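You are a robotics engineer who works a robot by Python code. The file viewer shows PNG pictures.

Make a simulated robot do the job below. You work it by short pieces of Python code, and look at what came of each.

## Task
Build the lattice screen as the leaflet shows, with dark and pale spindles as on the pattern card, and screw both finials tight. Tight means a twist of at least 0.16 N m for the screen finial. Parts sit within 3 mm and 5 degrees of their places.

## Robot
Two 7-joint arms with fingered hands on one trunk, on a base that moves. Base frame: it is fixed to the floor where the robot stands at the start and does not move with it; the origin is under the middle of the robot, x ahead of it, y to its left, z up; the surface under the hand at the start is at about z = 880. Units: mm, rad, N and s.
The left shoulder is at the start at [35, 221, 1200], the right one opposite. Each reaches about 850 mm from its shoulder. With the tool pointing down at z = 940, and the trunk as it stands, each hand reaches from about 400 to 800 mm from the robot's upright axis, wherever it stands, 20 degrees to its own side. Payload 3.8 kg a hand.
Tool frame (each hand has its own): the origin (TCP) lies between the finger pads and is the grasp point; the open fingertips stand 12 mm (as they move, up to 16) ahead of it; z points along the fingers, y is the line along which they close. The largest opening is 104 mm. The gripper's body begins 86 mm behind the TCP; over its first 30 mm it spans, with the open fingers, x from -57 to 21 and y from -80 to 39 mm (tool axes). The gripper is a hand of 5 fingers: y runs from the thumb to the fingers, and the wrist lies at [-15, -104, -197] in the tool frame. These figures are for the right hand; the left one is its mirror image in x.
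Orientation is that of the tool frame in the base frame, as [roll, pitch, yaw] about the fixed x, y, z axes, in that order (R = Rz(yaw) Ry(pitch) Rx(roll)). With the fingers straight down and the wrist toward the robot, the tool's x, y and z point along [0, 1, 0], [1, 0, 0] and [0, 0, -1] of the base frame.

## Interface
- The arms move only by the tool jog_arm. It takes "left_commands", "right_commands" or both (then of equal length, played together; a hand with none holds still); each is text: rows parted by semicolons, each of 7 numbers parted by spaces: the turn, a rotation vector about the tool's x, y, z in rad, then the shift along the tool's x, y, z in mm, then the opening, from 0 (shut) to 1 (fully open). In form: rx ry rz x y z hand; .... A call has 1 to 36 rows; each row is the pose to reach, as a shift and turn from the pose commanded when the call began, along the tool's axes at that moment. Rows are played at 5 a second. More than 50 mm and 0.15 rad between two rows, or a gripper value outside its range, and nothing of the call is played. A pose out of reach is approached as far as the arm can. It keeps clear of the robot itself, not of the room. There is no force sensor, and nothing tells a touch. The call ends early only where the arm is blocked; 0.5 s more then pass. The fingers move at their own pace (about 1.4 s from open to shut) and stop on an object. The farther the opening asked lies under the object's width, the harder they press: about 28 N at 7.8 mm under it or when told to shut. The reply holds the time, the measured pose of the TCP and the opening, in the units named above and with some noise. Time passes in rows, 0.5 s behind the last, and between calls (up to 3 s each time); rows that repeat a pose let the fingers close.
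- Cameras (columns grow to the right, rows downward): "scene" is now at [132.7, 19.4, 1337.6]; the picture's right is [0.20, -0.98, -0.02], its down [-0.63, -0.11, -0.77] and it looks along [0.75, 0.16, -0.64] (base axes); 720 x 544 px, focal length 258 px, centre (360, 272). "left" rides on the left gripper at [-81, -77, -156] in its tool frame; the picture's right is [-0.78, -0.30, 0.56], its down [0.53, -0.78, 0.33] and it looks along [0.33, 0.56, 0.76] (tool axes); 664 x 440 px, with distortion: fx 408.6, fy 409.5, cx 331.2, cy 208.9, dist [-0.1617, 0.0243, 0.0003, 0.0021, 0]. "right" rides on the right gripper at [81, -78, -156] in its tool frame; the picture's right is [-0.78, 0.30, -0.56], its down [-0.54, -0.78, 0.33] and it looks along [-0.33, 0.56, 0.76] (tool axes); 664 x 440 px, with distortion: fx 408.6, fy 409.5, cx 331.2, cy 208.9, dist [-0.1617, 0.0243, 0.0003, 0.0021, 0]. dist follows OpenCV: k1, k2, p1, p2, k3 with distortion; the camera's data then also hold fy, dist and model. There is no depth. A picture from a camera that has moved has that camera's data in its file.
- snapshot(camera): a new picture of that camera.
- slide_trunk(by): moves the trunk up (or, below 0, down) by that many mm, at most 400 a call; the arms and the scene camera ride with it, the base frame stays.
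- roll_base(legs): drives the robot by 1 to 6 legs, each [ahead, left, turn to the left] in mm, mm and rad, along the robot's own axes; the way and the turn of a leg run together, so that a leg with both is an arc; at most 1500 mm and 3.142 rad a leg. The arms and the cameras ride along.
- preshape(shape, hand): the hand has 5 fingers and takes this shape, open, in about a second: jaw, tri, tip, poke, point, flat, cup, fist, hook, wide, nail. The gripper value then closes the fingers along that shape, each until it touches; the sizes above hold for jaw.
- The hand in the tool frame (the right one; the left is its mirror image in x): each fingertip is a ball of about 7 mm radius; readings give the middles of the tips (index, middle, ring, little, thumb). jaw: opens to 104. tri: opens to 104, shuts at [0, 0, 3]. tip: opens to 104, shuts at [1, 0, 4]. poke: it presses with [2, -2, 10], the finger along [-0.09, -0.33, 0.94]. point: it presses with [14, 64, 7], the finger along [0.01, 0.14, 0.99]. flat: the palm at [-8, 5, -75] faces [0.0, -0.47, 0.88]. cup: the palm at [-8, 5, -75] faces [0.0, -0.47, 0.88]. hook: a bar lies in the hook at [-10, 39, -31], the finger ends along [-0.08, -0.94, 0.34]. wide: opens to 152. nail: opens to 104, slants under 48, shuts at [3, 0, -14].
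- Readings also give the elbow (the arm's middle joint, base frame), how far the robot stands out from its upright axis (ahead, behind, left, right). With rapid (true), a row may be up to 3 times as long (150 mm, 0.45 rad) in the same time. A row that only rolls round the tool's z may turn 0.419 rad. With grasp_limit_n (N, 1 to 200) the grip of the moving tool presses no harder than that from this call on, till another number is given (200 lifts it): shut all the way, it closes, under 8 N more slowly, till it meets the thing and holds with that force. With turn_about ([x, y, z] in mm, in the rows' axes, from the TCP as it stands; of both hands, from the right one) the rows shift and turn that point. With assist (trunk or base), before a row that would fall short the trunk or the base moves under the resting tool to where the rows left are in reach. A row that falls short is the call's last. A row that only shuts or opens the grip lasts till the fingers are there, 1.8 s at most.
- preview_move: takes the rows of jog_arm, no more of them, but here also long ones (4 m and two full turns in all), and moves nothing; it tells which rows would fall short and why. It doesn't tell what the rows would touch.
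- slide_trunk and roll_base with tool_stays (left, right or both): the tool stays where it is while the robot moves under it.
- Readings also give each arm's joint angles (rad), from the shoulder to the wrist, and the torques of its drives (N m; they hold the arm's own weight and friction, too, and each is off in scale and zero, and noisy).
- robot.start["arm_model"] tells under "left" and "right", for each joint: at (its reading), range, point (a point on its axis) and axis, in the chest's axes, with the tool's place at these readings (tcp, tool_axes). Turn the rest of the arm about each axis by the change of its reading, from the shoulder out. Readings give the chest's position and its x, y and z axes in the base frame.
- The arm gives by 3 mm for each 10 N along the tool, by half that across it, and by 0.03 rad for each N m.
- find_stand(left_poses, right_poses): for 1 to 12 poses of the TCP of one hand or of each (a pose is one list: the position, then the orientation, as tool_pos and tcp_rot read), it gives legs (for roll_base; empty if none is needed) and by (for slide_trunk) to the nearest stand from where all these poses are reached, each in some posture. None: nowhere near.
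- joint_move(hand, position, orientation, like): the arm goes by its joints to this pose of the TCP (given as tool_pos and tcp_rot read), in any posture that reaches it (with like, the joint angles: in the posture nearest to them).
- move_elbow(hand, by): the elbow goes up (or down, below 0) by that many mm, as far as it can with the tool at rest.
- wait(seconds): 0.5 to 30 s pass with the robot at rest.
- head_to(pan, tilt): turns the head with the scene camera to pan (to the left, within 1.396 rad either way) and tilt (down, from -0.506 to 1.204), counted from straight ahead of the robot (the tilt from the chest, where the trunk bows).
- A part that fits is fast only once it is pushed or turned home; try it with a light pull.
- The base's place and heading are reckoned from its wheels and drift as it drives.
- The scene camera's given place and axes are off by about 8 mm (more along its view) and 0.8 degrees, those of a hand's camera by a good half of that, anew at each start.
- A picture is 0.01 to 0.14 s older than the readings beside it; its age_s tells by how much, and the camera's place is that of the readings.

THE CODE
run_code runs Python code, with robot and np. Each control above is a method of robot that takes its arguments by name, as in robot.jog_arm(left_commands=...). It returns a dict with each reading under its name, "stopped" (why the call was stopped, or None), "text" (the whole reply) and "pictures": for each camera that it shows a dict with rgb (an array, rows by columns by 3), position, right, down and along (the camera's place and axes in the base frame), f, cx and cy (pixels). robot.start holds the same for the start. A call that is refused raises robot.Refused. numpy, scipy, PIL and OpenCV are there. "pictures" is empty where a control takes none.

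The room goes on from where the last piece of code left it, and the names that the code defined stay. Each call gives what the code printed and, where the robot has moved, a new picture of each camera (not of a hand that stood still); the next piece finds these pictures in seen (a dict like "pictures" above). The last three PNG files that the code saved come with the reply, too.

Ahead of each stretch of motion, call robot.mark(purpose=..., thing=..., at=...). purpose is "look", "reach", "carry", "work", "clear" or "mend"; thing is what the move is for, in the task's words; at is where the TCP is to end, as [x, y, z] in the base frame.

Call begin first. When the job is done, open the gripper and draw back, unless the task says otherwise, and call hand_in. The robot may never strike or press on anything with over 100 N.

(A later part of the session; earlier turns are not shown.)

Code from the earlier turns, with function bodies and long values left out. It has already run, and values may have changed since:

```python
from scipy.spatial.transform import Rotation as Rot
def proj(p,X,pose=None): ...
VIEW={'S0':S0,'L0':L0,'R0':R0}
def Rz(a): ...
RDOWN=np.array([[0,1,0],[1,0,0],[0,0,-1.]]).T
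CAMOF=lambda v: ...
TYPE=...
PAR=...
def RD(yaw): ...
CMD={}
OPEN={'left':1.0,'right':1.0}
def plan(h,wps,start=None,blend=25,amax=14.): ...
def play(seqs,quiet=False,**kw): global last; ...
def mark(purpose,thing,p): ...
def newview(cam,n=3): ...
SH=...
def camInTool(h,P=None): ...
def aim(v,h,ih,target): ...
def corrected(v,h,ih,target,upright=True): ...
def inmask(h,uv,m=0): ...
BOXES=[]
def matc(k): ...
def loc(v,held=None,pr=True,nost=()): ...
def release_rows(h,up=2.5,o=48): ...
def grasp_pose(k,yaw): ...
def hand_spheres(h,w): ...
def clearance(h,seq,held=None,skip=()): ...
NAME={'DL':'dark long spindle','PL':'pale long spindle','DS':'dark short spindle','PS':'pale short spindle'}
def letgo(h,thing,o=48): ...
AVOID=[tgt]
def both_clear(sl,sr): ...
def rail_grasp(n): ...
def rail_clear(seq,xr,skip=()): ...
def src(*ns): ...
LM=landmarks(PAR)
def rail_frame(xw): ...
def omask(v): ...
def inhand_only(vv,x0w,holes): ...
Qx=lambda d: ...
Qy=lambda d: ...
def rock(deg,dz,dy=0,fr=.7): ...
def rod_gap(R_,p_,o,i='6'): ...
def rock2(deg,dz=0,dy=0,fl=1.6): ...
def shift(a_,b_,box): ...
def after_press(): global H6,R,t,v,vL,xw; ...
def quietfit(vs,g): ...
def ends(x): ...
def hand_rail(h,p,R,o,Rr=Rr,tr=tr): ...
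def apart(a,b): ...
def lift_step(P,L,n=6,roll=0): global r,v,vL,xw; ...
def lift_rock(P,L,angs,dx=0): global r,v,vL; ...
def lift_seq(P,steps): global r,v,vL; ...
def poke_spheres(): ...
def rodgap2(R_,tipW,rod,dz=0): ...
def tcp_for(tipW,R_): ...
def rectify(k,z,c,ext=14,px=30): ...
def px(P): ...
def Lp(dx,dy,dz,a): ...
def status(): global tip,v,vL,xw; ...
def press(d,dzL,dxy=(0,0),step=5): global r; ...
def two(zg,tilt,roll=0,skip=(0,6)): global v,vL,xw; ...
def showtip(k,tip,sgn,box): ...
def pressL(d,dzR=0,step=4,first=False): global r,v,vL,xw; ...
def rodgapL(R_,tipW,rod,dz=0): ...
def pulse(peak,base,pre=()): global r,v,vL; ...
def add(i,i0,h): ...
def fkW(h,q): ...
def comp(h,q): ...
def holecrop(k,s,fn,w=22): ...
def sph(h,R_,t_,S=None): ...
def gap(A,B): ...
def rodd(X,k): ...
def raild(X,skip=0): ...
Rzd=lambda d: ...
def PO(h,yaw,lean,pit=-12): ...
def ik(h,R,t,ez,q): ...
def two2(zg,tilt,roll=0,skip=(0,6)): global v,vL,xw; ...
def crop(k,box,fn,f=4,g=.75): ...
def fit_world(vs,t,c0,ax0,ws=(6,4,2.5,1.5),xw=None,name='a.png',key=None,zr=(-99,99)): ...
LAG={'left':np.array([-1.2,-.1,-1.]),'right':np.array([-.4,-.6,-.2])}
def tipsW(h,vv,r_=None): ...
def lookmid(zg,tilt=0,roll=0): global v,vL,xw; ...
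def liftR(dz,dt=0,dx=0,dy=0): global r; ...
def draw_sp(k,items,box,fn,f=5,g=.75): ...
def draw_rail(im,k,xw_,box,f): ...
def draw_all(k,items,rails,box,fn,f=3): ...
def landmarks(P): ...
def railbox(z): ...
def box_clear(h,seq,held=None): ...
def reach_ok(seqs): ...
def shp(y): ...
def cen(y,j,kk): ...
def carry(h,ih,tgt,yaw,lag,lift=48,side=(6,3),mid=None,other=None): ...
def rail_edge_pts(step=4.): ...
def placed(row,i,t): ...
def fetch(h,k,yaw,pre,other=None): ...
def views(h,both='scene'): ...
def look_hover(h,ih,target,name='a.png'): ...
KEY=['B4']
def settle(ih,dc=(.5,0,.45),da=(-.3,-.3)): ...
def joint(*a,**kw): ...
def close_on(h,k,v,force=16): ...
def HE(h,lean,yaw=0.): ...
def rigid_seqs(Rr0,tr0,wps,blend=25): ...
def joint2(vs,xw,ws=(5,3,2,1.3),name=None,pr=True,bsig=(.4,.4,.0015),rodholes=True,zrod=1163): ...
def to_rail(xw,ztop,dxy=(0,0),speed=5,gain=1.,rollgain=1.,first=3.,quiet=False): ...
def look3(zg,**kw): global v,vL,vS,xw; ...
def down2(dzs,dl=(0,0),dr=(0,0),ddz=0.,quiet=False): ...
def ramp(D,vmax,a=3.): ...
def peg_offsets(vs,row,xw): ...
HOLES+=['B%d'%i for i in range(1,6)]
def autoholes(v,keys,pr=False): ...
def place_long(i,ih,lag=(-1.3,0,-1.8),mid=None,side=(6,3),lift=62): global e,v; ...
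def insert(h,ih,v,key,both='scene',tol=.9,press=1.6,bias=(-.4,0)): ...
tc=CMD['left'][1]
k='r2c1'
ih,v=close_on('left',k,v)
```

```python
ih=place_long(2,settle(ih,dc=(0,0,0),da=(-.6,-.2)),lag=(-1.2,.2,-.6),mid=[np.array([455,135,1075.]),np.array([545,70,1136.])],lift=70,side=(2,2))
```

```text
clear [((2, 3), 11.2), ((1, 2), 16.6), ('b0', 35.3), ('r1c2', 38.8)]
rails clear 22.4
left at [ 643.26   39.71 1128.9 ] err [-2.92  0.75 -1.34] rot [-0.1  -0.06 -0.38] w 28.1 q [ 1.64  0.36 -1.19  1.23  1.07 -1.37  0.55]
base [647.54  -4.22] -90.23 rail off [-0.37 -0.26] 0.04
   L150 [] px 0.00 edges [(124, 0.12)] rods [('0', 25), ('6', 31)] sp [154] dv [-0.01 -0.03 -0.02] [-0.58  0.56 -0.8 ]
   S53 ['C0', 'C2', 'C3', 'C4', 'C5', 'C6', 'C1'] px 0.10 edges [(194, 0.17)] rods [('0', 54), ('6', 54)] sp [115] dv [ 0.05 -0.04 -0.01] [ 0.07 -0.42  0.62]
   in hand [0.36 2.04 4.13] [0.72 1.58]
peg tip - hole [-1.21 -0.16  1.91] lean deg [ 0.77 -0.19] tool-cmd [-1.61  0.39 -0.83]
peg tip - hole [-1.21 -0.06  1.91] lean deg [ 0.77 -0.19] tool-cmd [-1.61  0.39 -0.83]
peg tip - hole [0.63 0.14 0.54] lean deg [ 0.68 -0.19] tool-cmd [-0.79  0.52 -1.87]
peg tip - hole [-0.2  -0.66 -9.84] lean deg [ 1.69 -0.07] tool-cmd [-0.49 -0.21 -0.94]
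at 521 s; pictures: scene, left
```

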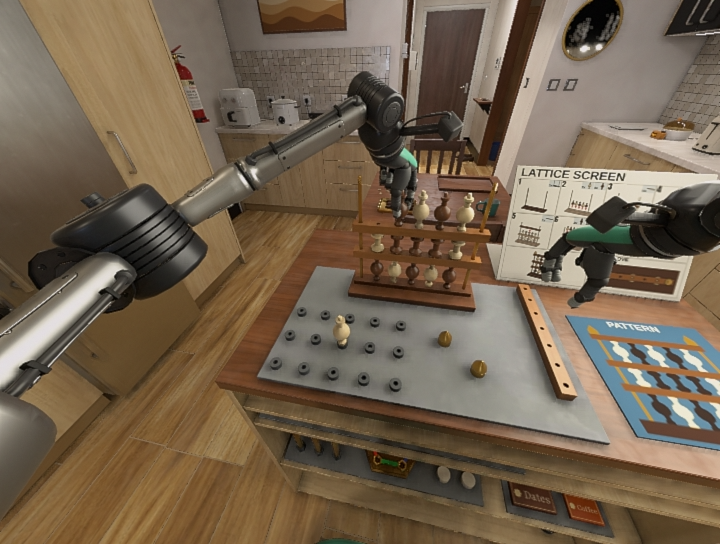

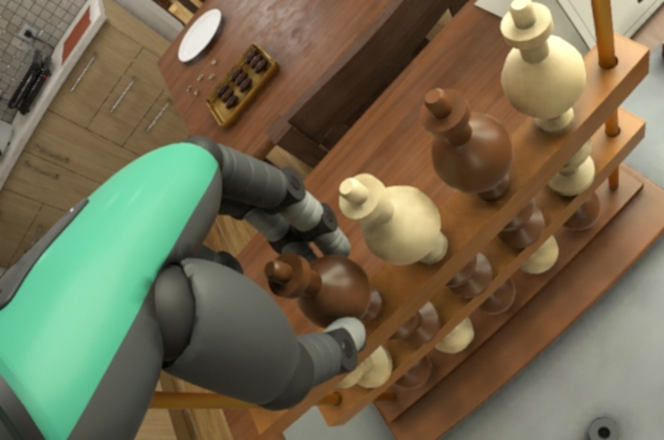

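```python
placed(2,2,'L'); letgo('left','dark long spindle',o=50)
def sees(h,R_,t_,X):
    cp=camInTool(h); ps=(R_@cp[0],R_@cp[1]+t_); vv=[k_ for k_ in VIEW if CAMOF(k_)==h][-1]; uv=proj(VIEW[vv],X,ps); return [(int(a),int(b),bool(m)) for (a,b),m in zip(uv,~inmask(h,uv))]
Xs=np.array([LM['t0'],LM['t6'],np.r_[LM['b1'][:2],1205],np.r_[LM['b3'][:2],1205],LM['B1'],LM['B0']])
for p_,R_ in (((575,225,1175),HE('left',25,0)),((590,215,1190),HE('left',30,0)),((560,235,1150),HE('left',30,-10))):
    print(p_,sees('left',R_,np.array(p_,float),Xs),apart((np.array(p_,float),R_,.5),(np.array([592,76,1150.]),RD(20),.33)),apart((np.array(p_,float),R_,.5),(np.array([580,76,1185.]),RD(20),.5)))
```

```text
(575, 225, 1175) [(462, 105, True), (765, 11, False), (532, 51, True), (654, 16, True), (497, 187, True), (450, 204, True)] (np.float64(35.1), [-86.0, -85.0, -167.0], [86.0, -85.0, -167.0]) (np.float64(26.6), [-86.0, -85.0, -167.0], [86.0, -85.0, -167.0])
(590, 215, 1190) [(453, 157, True), (737, 75, False), (524, 110, True), (639, 80, True), (478, 228, True), (433, 243, True)] (np.float64(49.9), [-86.0, -85.0, -167.0], [86.0, -85.0, -167.0]) (np.float64(39.4), [-86.0, -85.0, -167.0], [86.0, -85.0, -167.0])
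(560, 235, 1150) [(428, 50, True), (675, -30, False), (490, -5, False), (590, -33, False), (458, 145, True), (415, 165, True)] (np.float64(66.6), [-86.0, -85.0, -167.0], [86.0, -85.0, -167.0]) (np.float64(65.9), [-86.0, -85.0, -167.0], [86.0, -85.0, -167.0])
at 523 s; pictures: scene, left
```

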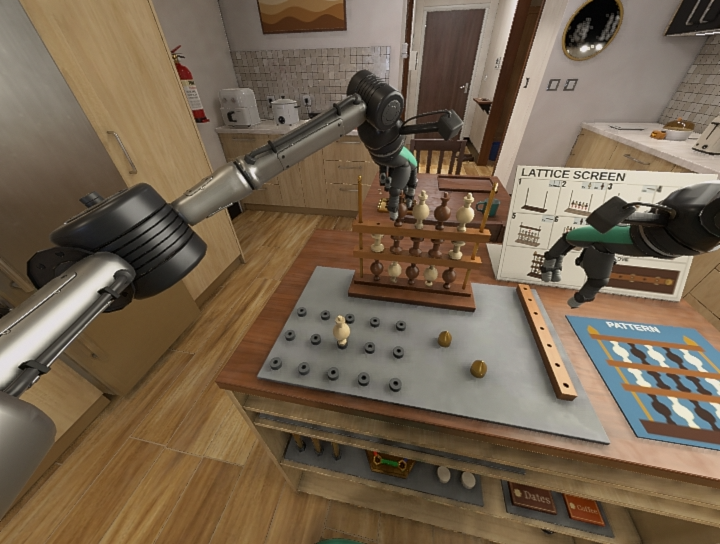

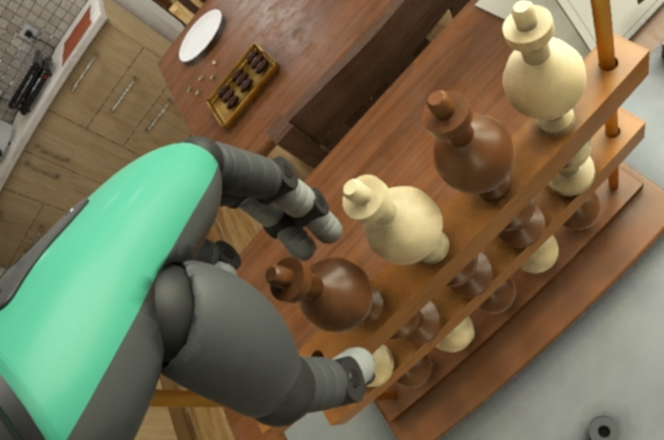

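```python
tc=CMD['left'][1]; LPARK=np.array([590,215,1190.]); HLP=HE('left',30,0)
sl=plan('left',[(tc+[0,0,62],None,None,26),(tc+[-68,10,72],None,None,36),(np.array([572,150,1195.]),HE('left',18,-6),None,40),(LPARK,HLP,46,30)]); c1=clearance('left',sl)
k='r1c2'; LAG['right']=np.array([-.4,.3,0])
g,Rg=grasp_pose(k,23); g=g-LAG['right']
sr=plan('right',[(np.array([460,-40,1040.]),Rg,None,36),(np.r_[g[:2],1016],Rg,50,36),(g,None,None,20)])
sr=[(CMD['right'][1],CMD['right'][0],OPEN['right'])]*2+sr
print(len(sl),len(sr)); assert both_clear(sl,sr)>25; sv=CMD['left']; CMD['left']=(HLP,LPARK); c_=clearance('right',sr); CMD['left']=sv; assert min(c1,c_)>3 and reach_ok({'left':sl,'right':sr})
mark('reach',NAME[TYPE[k]],g); play({'left':sl,'right':sr})
v=newview('right'); R,t=loc(v); print('centre in tool',(matc(k)-t)@R)
ih,v=close_on('right',k,v)
```

```text
clear [((2, 2), 8.9), ((2, 3), 15.1), ('b0', 31.4), ((2, 4), 52.1)]
12 19
hands apart [143. 150. 155. 145. 127. 138. 162. 185. 192. 187. 176. 158. 135. 111. 105. 110. 115. 122. 125.]
clear [('r1c2', 8.6), ((2, 5), 106.8), ('b6', 108.0), ((1, 5), 109.9)]
left at [ 587.79  215.57 1188.  ] err [-2.21  0.57 -2.  ] rot [ 0.38 -0.03 -0.12] w 45.4 q [ 1.42  0.95 -0.84  1.55  1.46 -1.3   0.7 ]
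right at [452.77 126.12 939.  ] err [ 0.12 -0.7   0.31] rot [-0.04  0.08 -0.04] w 48.7 q [ 1.67  0.17 -1.81  1.72 -2.24  1.13 -1.78]
R128 [] ['r1c2'] worst px 0 
   tool [453.65 126.86 938.88] -cmd [1.   0.03 0.19] rot-cmd [ 0.02 -0.11  0.03] dv [-0. -0.  0.] [-0.21  0.35  0.09]
centre in tool [0.79 0.31 2.69]
R128 in hand c [0.59 0.34 2.67] tilt [-0.1   0.14] tip [ 0.67  0.23 46.67] med 0.32 n 250 sd [0.13 0.13]
shift [-1.3   0.09 -0.17]
standing centre in tool [-0.54  2.25  2.04] [[8.9, 20.7, 4.1], [-8.6, 22.1, 3.8], [0.7, -19.4, 2.0]]
R129 in hand c [-0.41  2.1   2.03] tilt [-0.12  1.4 ] tip [-0.32  1.02 46.02] med 0.19 n 189 sd [0.19 0.17]
at 529 s; pictures: scene, right, left
```

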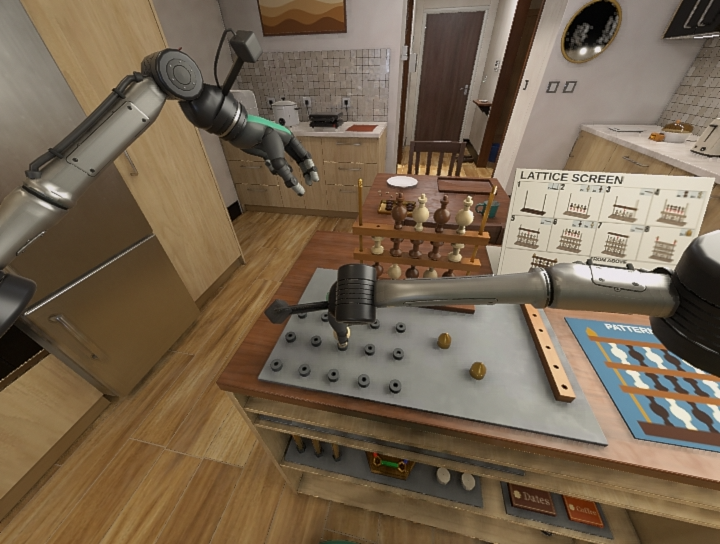

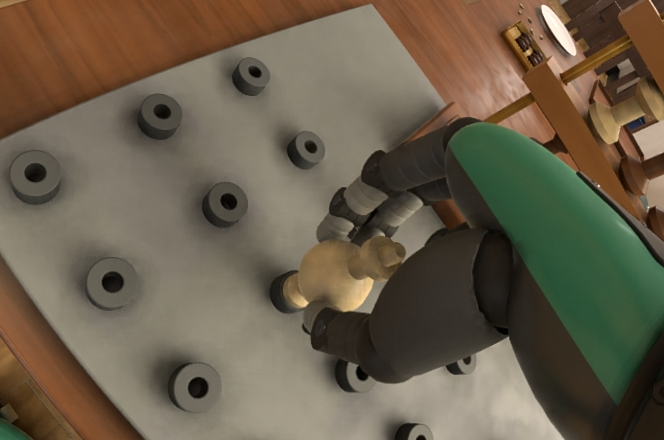

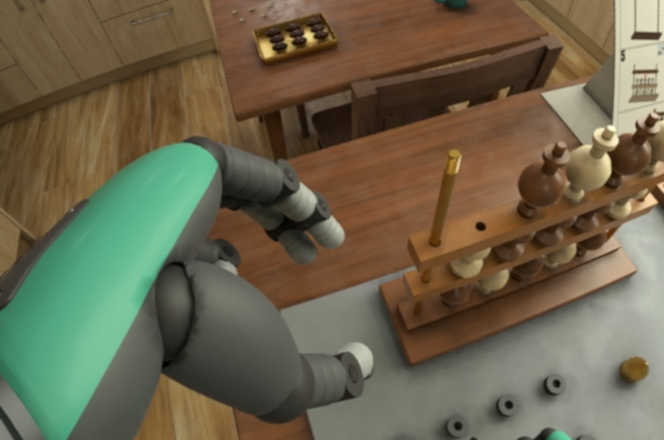

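```python
tgt=LM['B1'].copy(); AVOID[0]=tgt; HOLES.remove('B1'); KEY[0]='B1'
ih,v=carry('right',settle(ih,dc=(0,0,.2),da=(0,0)),tgt,23,(.6,.3,-.8),lift=50,side=(-12,-2),mid=[np.array([520,80,1095.])])
e,v,ih=insert('right',ih,v,'B1',bias=(0,0),press=1.2)
```

```text
clear [((2, 2), 11.3), ('b0', 12.2), ((1, 1), 16.8), ((1, 2), 39.9)]
rails clear 23.0
right at [ 645.08   81.86 1130.  ] err [-0.03 -0.85  0.62] rot [ 0.06  0.02 -0.04] w 28.6 q [ 1.84  0.02 -1.54  0.88 -1.76  1.13 -2.63]
base [647.45  -4.18] -90.26 rail off [-0.03 -0.45] 0.01
   R130 [] px 0.00 edges [(72, 0.1)] rods [('0', 51)] sp [158] dv [ 0.02  0.01 -0.01] [ 0.37 -0.48 -0.34]
   S56 ['C0', 'C2', 'C3', 'C4', 'C5', 'C6', 'C1'] px 0.12 edges [(183, 0.13)] rods [('0', 54), ('6', 54)] sp [125] dv [ 0.05 -0.03 -0.02] [-0.01 -0.39  0.79]
   in hand [-0.92  1.83  1.9 ] [-0.66  0.71]
peg tip - hole [0.21 0.11 4.72] lean deg [-0.58 -0.99] tool-cmd [0.34 0.09 0.59]
peg tip - hole [0.21 0.11 4.72] lean deg [-0.58 -0.99] tool-cmd [0.34 0.09 0.59]
peg tip - hole [-0.26  0.48 -8.11] lean deg [-0.31 -0.67] tool-cmd [-0.26  1.07  2.81]
at 534 s; pictures: scene, right
```

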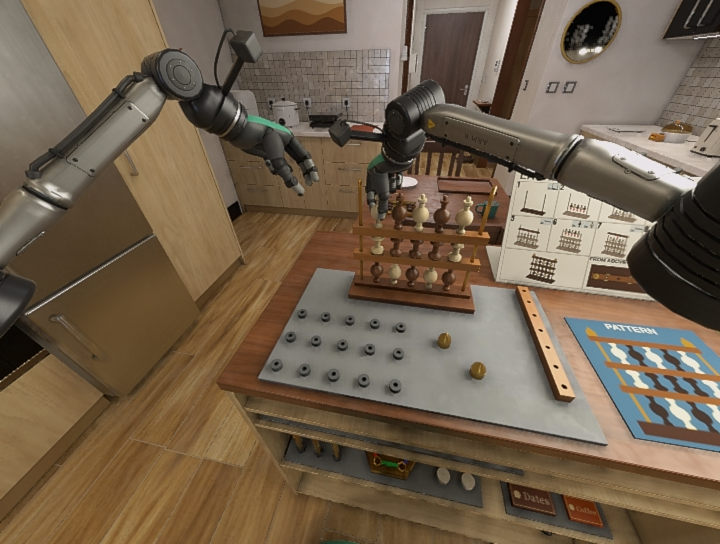

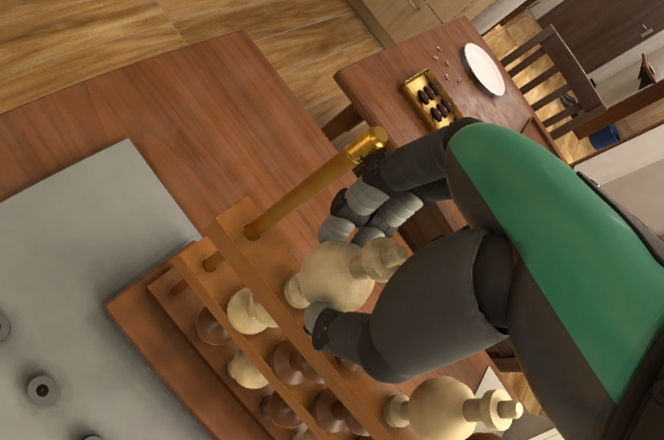

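```python
from PIL import Image
for c in ['scene','left','right']:
    s=robot.snapshot(camera=c)
    im=Image.fromarray(s['pictures'][c]['rgb']); im.resize((int(im.width*1.5),int(im.height*1.5)),Image.LANCZOS).save('/tmp/now_%s.png'%c)
print(s['text'][:2500])
```

```text
taken
at 534 s; pictures: now_scene.png, now_left.png, now_right.png
```

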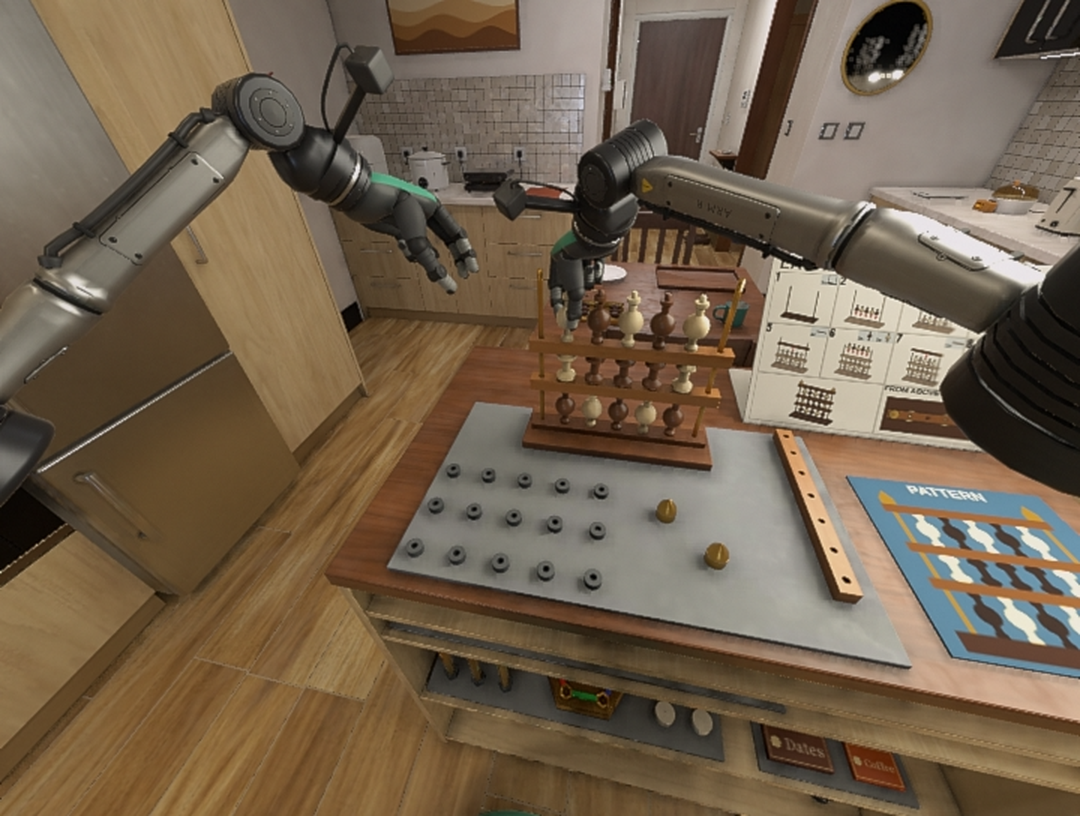

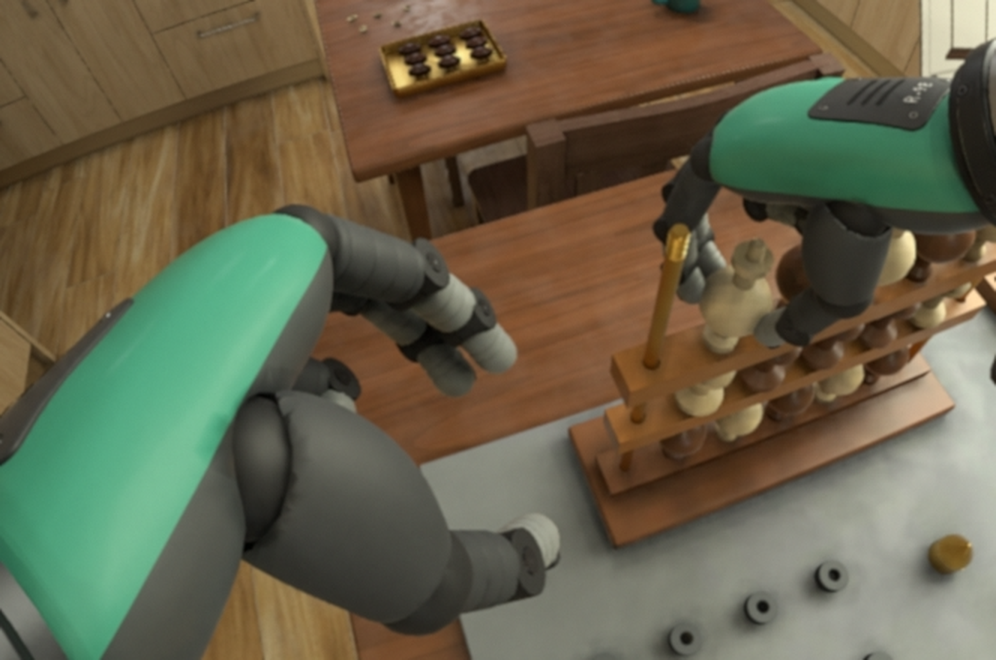

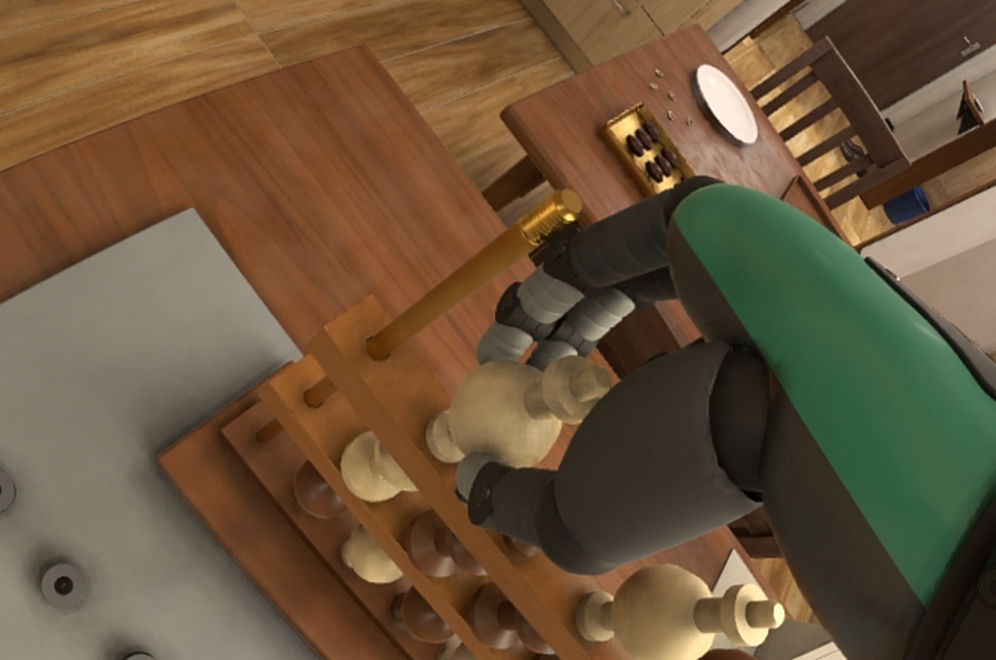

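```python
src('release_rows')
placed(2,1,'L')
rel,s0=release_rows('right',o=50); print([(p.round(1).tolist(),round(o*104,1)) for p,R,o in rel], s0[1] if s0 else None)
pC,RC,yawC=rail_grasp('C'); print(pC,yawC)
Rc,tc=CMD['right']
wps=[(tc+[0,0,66],RD(23),50,22),(np.r_[560,tc[1]-10,1186.],RD(15),50,36),(np.r_[515,-120,1110.],RD(-40),48,46),(pC+[0,0,55],RC,46,46),(pC+[0,0,22],RC,46,20)]
seq=plan('right',wps,start=s0,blend=30); print(len(seq))
clearance('right',tuple(rel[-1:]+seq)); box_clear('right',seq); both_clear([(CMD['left'][1],CMD['left'][0],OPEN['left'])],seq)
print(reach_ok({'right':rel+seq}))
```

```text
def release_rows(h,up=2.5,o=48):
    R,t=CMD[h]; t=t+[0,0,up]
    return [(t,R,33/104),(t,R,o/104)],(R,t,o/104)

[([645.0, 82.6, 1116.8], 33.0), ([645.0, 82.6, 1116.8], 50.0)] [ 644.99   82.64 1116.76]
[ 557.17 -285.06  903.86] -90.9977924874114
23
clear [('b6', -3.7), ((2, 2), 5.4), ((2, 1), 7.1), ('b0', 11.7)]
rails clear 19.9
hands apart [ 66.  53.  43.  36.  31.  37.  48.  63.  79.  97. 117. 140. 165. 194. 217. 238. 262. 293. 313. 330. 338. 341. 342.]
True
at 534 s; pictures: scene
```

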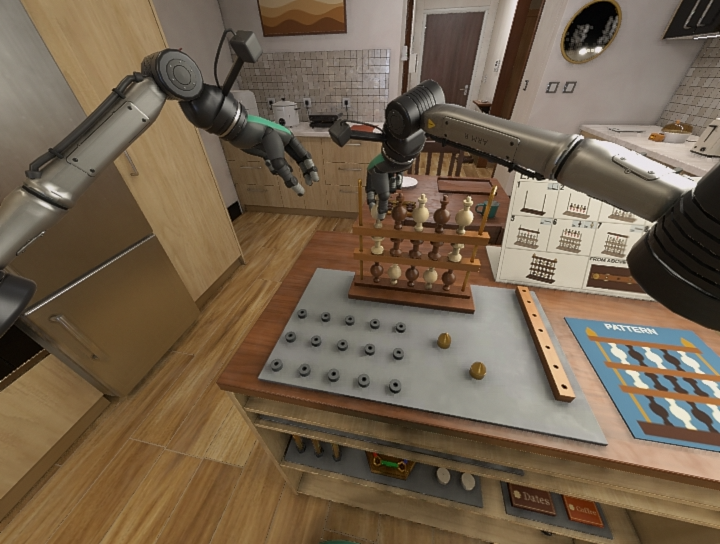

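```python
def perrow(h,seq):
    out=[]
    for p,R,o in seq:
        S=hand_spheres(h,o*104); X=S[:,:3]@R.T+p
        d=[(np.hypot(np.linalg.norm(X[:,:2]-LM[k][:2],axis=1),np.maximum(X[:,2]-PAR['z'][2],0))-4-S[:,3]).min() for k in('b0','b6')]
        out.append(round(min(d)))
    return out
print(hand_spheres('right',50).round(0).tolist())
wps=[(tc+[0,0,68],RD(23),50,22),(np.r_[555,tc[1]-12,1188.],RD(12),50,36),(np.r_[495,-150,1110.],RD(-40),48,46),(pC+[-12,0,70],RD(-87),46,46),(pC+[0,0,22],RC,46,20)]
seq=plan('right',wps,start=s0,blend=30); print(len(seq))
clearance('right',tuple(rel[-1:]+seq)); box_clear('right',seq); both_clear([(CMD['left'][1],CMD['left'][0],OPEN['left'])],seq); print(perrow('right',seq))
print(reach_ok({'right':rel+seq}))
```

```text
[[9.0, 32.0, 4.0, 6.0], [9.0, 33.0, -5.0, 7.0], [9.0, 34.0, -14.0, 8.0], [9.0, 34.0, -14.0, 8.0], [9.0, 38.0, -24.0, 9.0], [9.0, 42.0, -35.0, 9.0], [9.0, 42.0, -35.0, 9.0], [9.0, 37.0, -48.0, 10.0], [9.0, 32.0, -60.0, 10.0], [9.0, 28.0, -72.0, 10.0], [9.0, 23.0, -85.0, 11.0], [-9.0, 32.0, 4.0, 6.0], [-9.0, 33.0, -5.0, 7.0], [-9.0, 34.0, -14.0, 8.0], [-9.0, 34.0, -14.0, 8.0], [-9.0, 38.0, -24.0, 9.0], [-9.0, 42.0, -35.0, 9.0], [-9.0, 42.0, -35.0, 9.0], [-9.0, 37.0, -48.0, 10.0], [-9.0, 32.0, -60.0, 10.0], [-9.0, 28.0, -72.0, 10.0], [-9.0, 23.0, -85.0, 11.0], [-0.0, -32.0, 3.0, 8.0], [-0.0, -36.0, -8.0, 9.0], [-0.0, -39.0, -20.0, 10.0], [-0.0, -39.0, -20.0, 10.0], [-0.0, -39.0, -32.0, 12.0], [-0.0, -40.0, -45.0, 13.0], [-0.0, -40.0, -45.0, 13.0], [-0.0, -39.0, -54.0, 15.0], [-0.0, -38.0, -63.0, 17.0], [-0.0, -38.0, -72.0, 19.0], [-27.0, 23.0, -85.0, 10.0], [-27.0, 22.0, -74.0, 10.0], [-27.0, 22.0, -63.0, 9.0], [-27.0, 22.0, -52.0, 9.0], [-27.0, 21.0, -41.0, 8.0], [-27.0, 21.0, -41.0, 8.0], [-26.0, 10.0, -42.0, 8.0], [-26.0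, 0.0, -43.0, 8.0], [-26.0, 0.0, -43.0, 8.0], [-25.0, -6.0, -56.0, 7.0], [-43.0, 20.0, -88.0, 9.0], [-42.0, 19.0, -76.0, 9.0], [-42.0, 19.0, -64.0, 8.0], [-41.0, 18.0, -52.0, 8.0], [-41.0, 18.0, -52.0, 8.0], [-40.0, 8.0, -50.0, 8.0], [-39.0, -2.0, -48.0, 8.0], [-39.0, -2.0, -48.0, 8.0], [-37.0, -8.0, -62.0, 7.0], [8.0, 22.0, -88.0, 16.0], [-4.0, 22.0, -88.0, 16.0], [-17.0, 22.0, -88.0, 16.0], [-30.0, 22.0, -88.0, 16.0], [-42.0, 22.0, -88.0, 16.0], [8.0, -5.0, -98.0, 16.0], [-4.0, -5.0, -98.0, 16.0], [-17.0, -5.0, -98.0, 16.0], [-30.0, -5.0, -98.0, 16.0], [-42.0, -5.0, -98.0, 16.0], [8.0, -35.0, -112.0, 16.0], [-4.0, -35.0, -112.0, 16.0], [-17.0, -35.0, -112.0, 16.0], [-30.0, -35.0, -112.0, 16.0], [-42.0, -35.0, -112.0, 16.0], [-15.0, -58.0, -135.0, 38.0], [-15.0, -73.0, -156.0, 42.0], [-15.0, -89.0, -176.0, 46.0], [-15.0, -104.0, -197.0, 50.0], [20.0, -80.0, -160.0, 12.0], [40.0, -82.0, -163.0, 12.0], [60.0, -83.0, -165.0, 12.0], [80.0, -85.0, -168.0, 12.0], [86.0, -85.0, -167.0, 33.0]]
23
clear [((2, 2), 5.5), ((2, 1), 7.1), ('b0', 12.4), ('b6', 15.7)]
rails clear 19.9
hands apart [ 66.  53.  43.  36.  29.  33.  46.  66.  89. 113. 139. 168. 199. 228. 249. 269. 292. 320. 332. 338. 340. 341. 342.]
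[17, 19, 18, 14, 20, 47, 72, 101, 118, 96, 89, 87, 100, 111, 108, 70, 35, 16, 20, 28, 30, 32, 33]
True
at 534 s; pictures: scene
```

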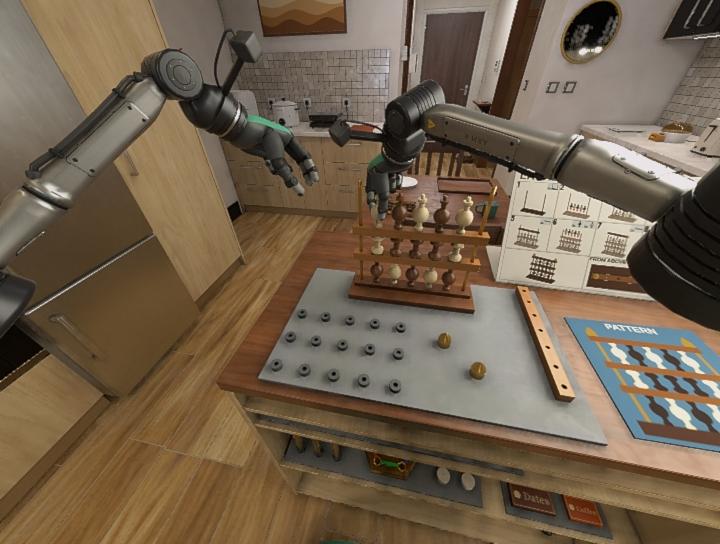

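```python
wps=[(tc+[0,0,68],RD(23),50,22),(np.r_[555,tc[1]-14,1188.],RD(12),50,36),(np.r_[490,-150,1110.],RD(-40),48,46),(pC+[-20,-8,72],RD(-86),46,44),(pC+[0,0,22],RC,46,20)]
seq=plan('right',wps,start=s0,blend=30); print(len(seq),perrow('right',seq)); box_clear('right',seq)
assert reach_ok({'right':rel+seq})
letgo('right','pale long spindle',o=50)
mark('reach','third rail',pC)
r=play({'right':seq})
v=newview('right',4); vS=newview('scene',4); vL=newview('left',4)
crop(vL,(330,60,664,380),'/tmp/a.png',3)
```

```text
23 [17, 19, 18, 14, 23, 50, 76, 107, 115, 96, 90, 93, 108, 118, 106, 70, 39, 25, 31, 36, 35, 33, 33]
rails clear 19.9
right at [ 555.83 -283.2   923.1 ] err [-1.34  1.86 -2.76] rot [0.32 0.17 0.11] w 47.7 q [ 1.66  0.59 -1.87  1.33 -1.95  1.73 -0.81]
at 541 s; pictures: scene, right, a.png
```

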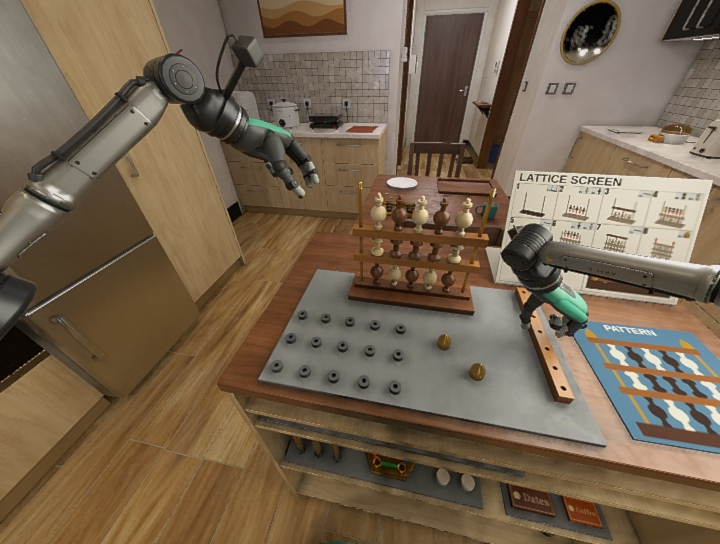

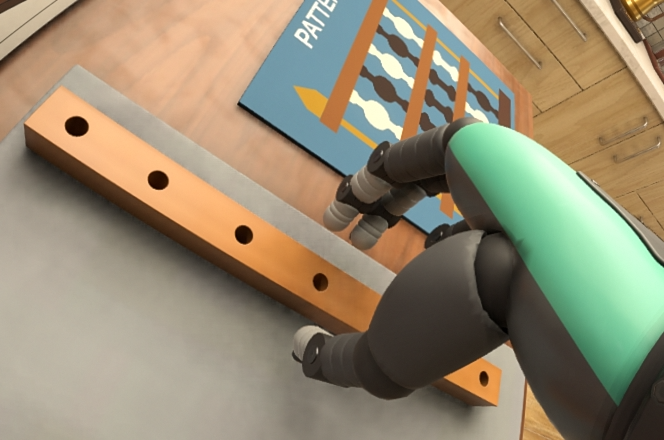

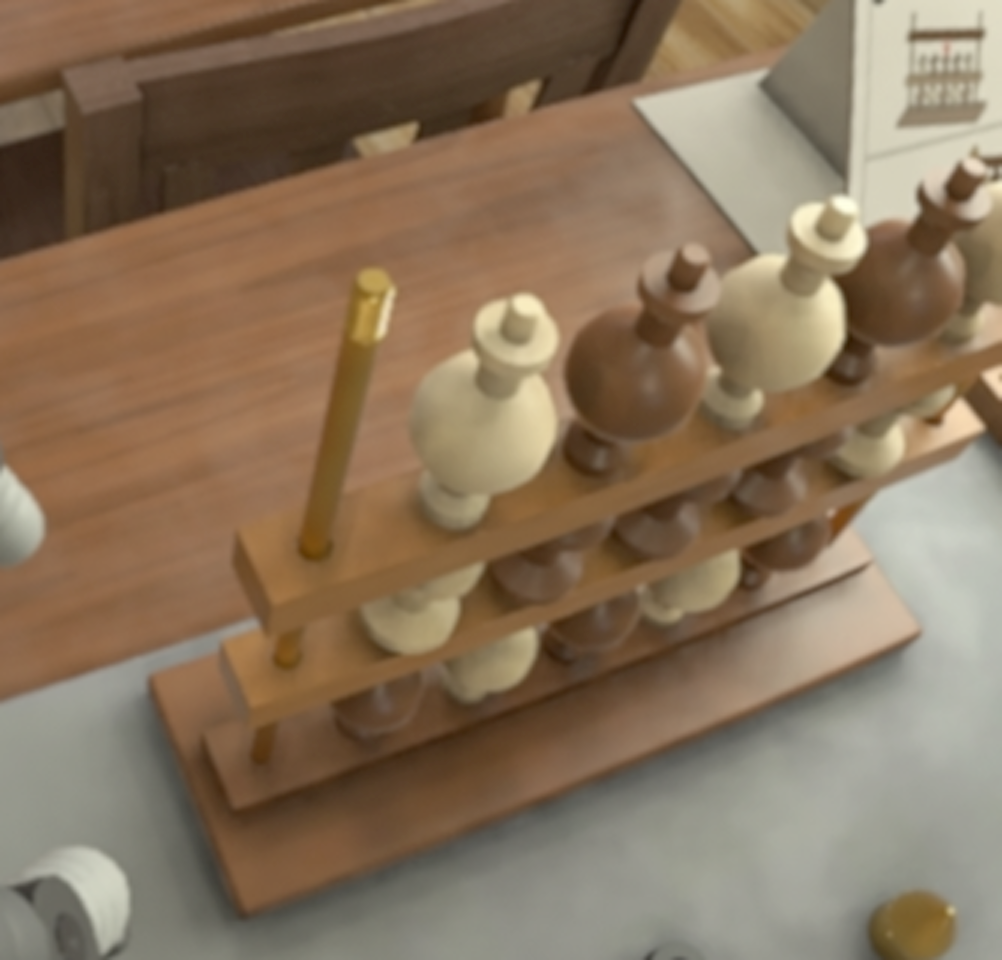

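```python
R_,t_=loc(v)
print(tipsW('right',v).round(1))
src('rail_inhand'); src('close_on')
print(PAR['C'], pC, yawC)
```

```text
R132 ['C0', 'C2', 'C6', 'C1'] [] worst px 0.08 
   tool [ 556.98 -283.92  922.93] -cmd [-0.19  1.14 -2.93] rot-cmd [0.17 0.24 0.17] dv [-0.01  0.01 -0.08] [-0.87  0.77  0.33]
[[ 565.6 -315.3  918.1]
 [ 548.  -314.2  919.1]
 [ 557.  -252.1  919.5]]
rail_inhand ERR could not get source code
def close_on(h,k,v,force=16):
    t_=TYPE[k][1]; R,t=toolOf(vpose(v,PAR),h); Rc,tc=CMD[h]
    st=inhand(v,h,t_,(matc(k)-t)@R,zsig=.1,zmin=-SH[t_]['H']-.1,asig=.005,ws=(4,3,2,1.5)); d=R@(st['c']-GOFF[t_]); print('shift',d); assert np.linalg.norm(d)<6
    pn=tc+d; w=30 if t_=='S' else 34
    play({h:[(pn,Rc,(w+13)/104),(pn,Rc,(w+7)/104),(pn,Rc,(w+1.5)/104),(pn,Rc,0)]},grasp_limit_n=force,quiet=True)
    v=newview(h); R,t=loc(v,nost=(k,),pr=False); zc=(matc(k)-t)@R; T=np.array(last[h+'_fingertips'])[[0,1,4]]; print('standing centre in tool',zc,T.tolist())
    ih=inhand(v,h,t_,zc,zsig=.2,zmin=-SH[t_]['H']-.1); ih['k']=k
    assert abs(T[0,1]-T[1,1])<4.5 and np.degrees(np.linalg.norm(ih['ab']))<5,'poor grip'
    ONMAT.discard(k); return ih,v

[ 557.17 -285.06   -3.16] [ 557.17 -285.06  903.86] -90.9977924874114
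at 541 s; pictures: none, as the robot has not moved
```

```python
Rc,tc=CMD['right']; lag=t_-tc; Rg=Rot.from_rotvec(-0.8*Rot.from_matrix(R_@Rc.T).as_rotvec()).as_matrix()@RC
pg=pC-lag*np.array([1,.8,.85])+[0,0,.3]
seq=[(tc+(pg-tc)*u,Rg,o/104) for u,o in((.35,44),(.75,41),(.95,37),(1,32),(1,27))]+[(pg,Rg,0)]
r=play({'right':seq},grasp_limit_n=200)
v=newview('right',4); R_,t_=loc(v); print(tipsW('right',v).round(1), np.array(r['right_fingertips'])[[0,1,4]])
tqR=np.array(r['right_joint torques'])
```

```text
right at [ 556.58 -284.88  906.5 ] err [-0.79  1.1  -0.15] rot [ 0.35  0.36 -0.16] w 21.5 q [ 1.63  0.58 -1.88  1.31 -1.96  1.71 -0.8 ]
R133 ['C0', 'C2', 'C1'] [] worst px 0.18 
   tool [ 556.52 -283.31  905.45] -cmd [-0.84  2.67 -1.21] rot-cmd [0.48 0.7  0.47] dv [ 0.03 -0.02 -0.69] [-0.7   2.97 -0.85]
[[ 565.9 -302.   902.4]
 [ 546.8 -301.1  902.8]
 [ 557.2 -268.9  903.7]] [[  9.6  18.6   2.9]
 [ -9.5  17.9   2.6]
 [  0.5 -14.4   1.8]]
at 543 s; pictures: scene, right
```

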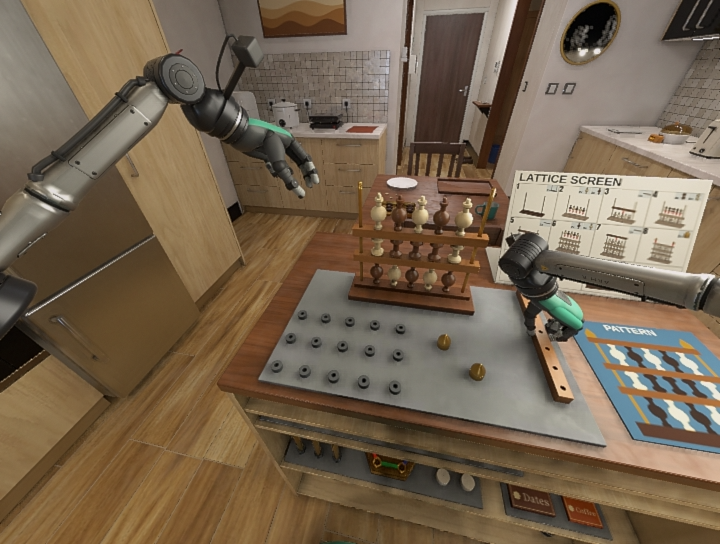

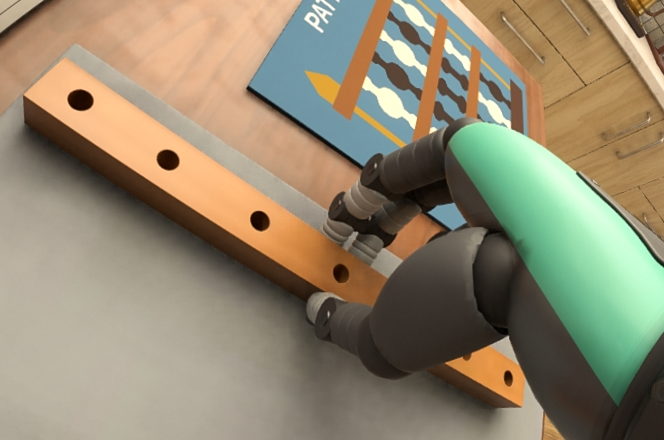

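```python
Rrail=Rz(PAR['C'][2]+np.pi/2)@RDOWN
Rt=R_.T@Rrail; tt=R_.T@(LM['C3']-t_); xr=np.r_[tt,Rot.from_matrix(Rt).as_rotvec()]; print(tt,np.degrees(xr[3:]))
HOLES[:]=[]
def tool_for(xw_):
    Rr,tr=rail_frame(xw_); R=Rr@Rt.T; return tr-R@tt,R
ph,Rh=tool_for(np.r_[LM['b3'][:2],1181.4+20+6,0,0,0]); print(ph,np.degrees(Rot.from_matrix(Rh@RD(0).T).as_rotvec()))
Rc,tc=CMD['right']
wps=[(tc+[-6,-4,40],Rc,0,16),(np.r_[520,-275,1000.],RD(-84),0,36),(np.r_[475,-165,1095.],RD(-50),0,42),(np.r_[545,-35,1205.],RD(-6),0,42),(ph+[-22,0,6],Rh,0,30),(ph,Rh,0,12)]
seq=plan('right',wps,blend=30); print(len(seq),perrow('right',seq))
clearance('right',seq); box_clear('right',seq); rail_clear(seq,xr); both_clear([(CMD['left'][1],CMD['left'][0],OPEN['left'])],seq)
# rail vs left hand and lower rails
SO=hand_spheres('left',46); XO=SO[:,:3]@CMD['left'][0].T+CMD['left'][1]
G=np.array([[x,y,z] for x in np.linspace(-145,145,59) for y in(-12,12) for z in(0,20)])@Rt.T+tt
print([round((np.linalg.norm((G@R.T+p)[:,None]-XO[None],axis=-1)-SO[None,:,3]).min()) for p,R,o in seq])
print([round(min(np.linalg.norm(np.maximum(np.maximum(lo-(G@R.T+p),(G@R.T+p)-hi),0),axis=1).min() for lo,hi in BOXES)) for p,R,o in seq])
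print([round((G@R.T+p)[:,2].min()) for p,R,o in seq])
print(reach_ok({'right':seq}))
```

```text
[ 0.63  1.73 -4.13] [-0.34  0.52  0.34]
[ 645.55   -4.71 1203.29] [-0.52  0.34  0.09]
22 [34, 36, 36, 32, 30, 34, 53, 85, 122, 135, 120, 103, 92, 90, 92, 102, 104, 102, 103, 105, 103, 102]
clear [('b6', 28.4), ((2, 3), 38.4), ((2, 4), 48.6), ((2, 2), 49.2)]
rails clear 19.9
rail clear [('b6', 6.0), ('b0', 6.0), ((1, 5), 27.5)]
hands apart [346. 345. 343. 339. 334. 325. 299. 275. 254. 230. 203. 179. 157. 138. 121. 107.  96.  86.  81.  81.  84.  86.]
[548, 542, 535, 520, 494, 454, 409, 365, 323, 284, 247, 213, 182, 152, 126, 103, 90, 74, 63, 58, 58, 60]
[145, 140, 135, 123, 103, 69, 32, 12, 18, 34, 42, 53, 67, 84, 102, 118, 121, 116, 114, 113, 110, 108]
[898, 913, 928, 948, 975, 997, 1017, 1037, 1056, 1076, 1094, 1112, 1129, 1147, 1164, 1181, 1188, 1191, 1193, 1192, 1190, 1187]
True
at 543 s; pictures: scene
```

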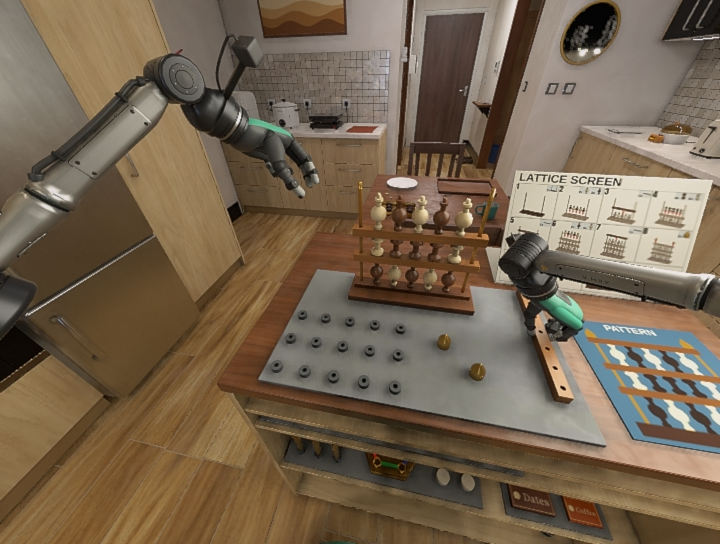

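```python
ph,Rh=tool_for(np.r_[LM['b3'][:2],1181.4+20+10,0,0,0])
wps=[(tc+[-6,-4,40],Rc,0,16),(np.r_[505,-275,1000.],RD(-85),0,36),(np.r_[450,-180,1095.],RD(-52),0,42),(np.r_[530,-38,1210.],RD(-7),0,42),(ph+[-22,0,7],Rh,0,30),(ph,Rh,0,12)]
seq=plan('right',wps,blend=30); print(len(seq),perrow('right',seq))
d1=[round(min(np.linalg.norm(np.maximum(np.maximum(lo-(G@R.T+p),(G@R.T+p)-hi),0),axis=1).min() for lo,hi in BOXES)) for p,R,o in seq]; print(d1)
assert min(d1)>25 and rail_clear(seq,xr)>8 and reach_ok({'right':seq})
mark('carry','third rail',ph-[0,0,42])
r=play({'right':seq})
xw=np.r_[LM['b3'][:2],1211.4,0,0,0]
look3(1211.4,name='/tmp/a.png')
```

```text
23 [34, 36, 37, 35, 38, 45, 62, 92, 127, 162, 152, 131, 115, 106, 105, 110, 113, 108, 104, 107, 108, 106, 104]
[145, 140, 135, 125, 109, 85, 49, 29, 35, 53, 60, 66, 77, 91, 107, 124, 132, 126, 121, 119, 118, 115, 112]
rail clear [('b6', 10.0), ('b0', 10.0), ((2, 5), 33.4)]
right at [ 646.16   -5.74 1207.  ] err [ 0.61 -1.04 -0.29] rot [ 0.29  0.21 -0.16] w 21.2 q [ 2.03  0.12 -1.61  0.9  -1.73  1.36 -2.34]
base [647.09  -4.05] -90.32 rail off [-0.46 -0.3 ]
   L154 0 edges [('p', 115), ('m', 102)] rods [('0', 89), ('6', 28)] holes [(0, 0.1), (1, 0.1), (2, 0.2)] dv [-0.04 -0.06 -0.02] [-0.6  -0.55  0.08]
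   R134 0 edges [('p', 152), ('m', 133)] rods [('0', 37), ('6', 34)] holes [(0, 0.2), (1, 0.1), (2, 0.2), (6, 0.1)] dv [ 0.05  0.05 -0.  ] [-0.03  0.75  0.79]
   S59 0 edges [('p', 180), ('m', 206)] rods [('0', 128), ('6', 128)] holes [] dv [ 0.01 -0.04 -0.02] [-0.23 -0.28  0.22]
top z L 1208.1 R 1211.7 tilt -0.78 roll 2.26 yaw -0.61 centre [648.27  -4.77] sd [0.33 0.33 0.2 ] 
   lower mouths - rod tops: L [ 1.71 -1.01  6.78] R [-0.94 -0.96 10.38] upper xy [ 2.5  -0.74] [-0.15 -0.69]
tips [[-6.9, 29.3, 4.7], [9.0, 30.0, 4.0], [0.0, -31.2, 3.1]] [[9.6, 18.6, 2.9], [-9.4, 17.5, 2.9], [0.5, -15.0, 1.7]]
at 549 s; pictures: scene, right, a.png
```

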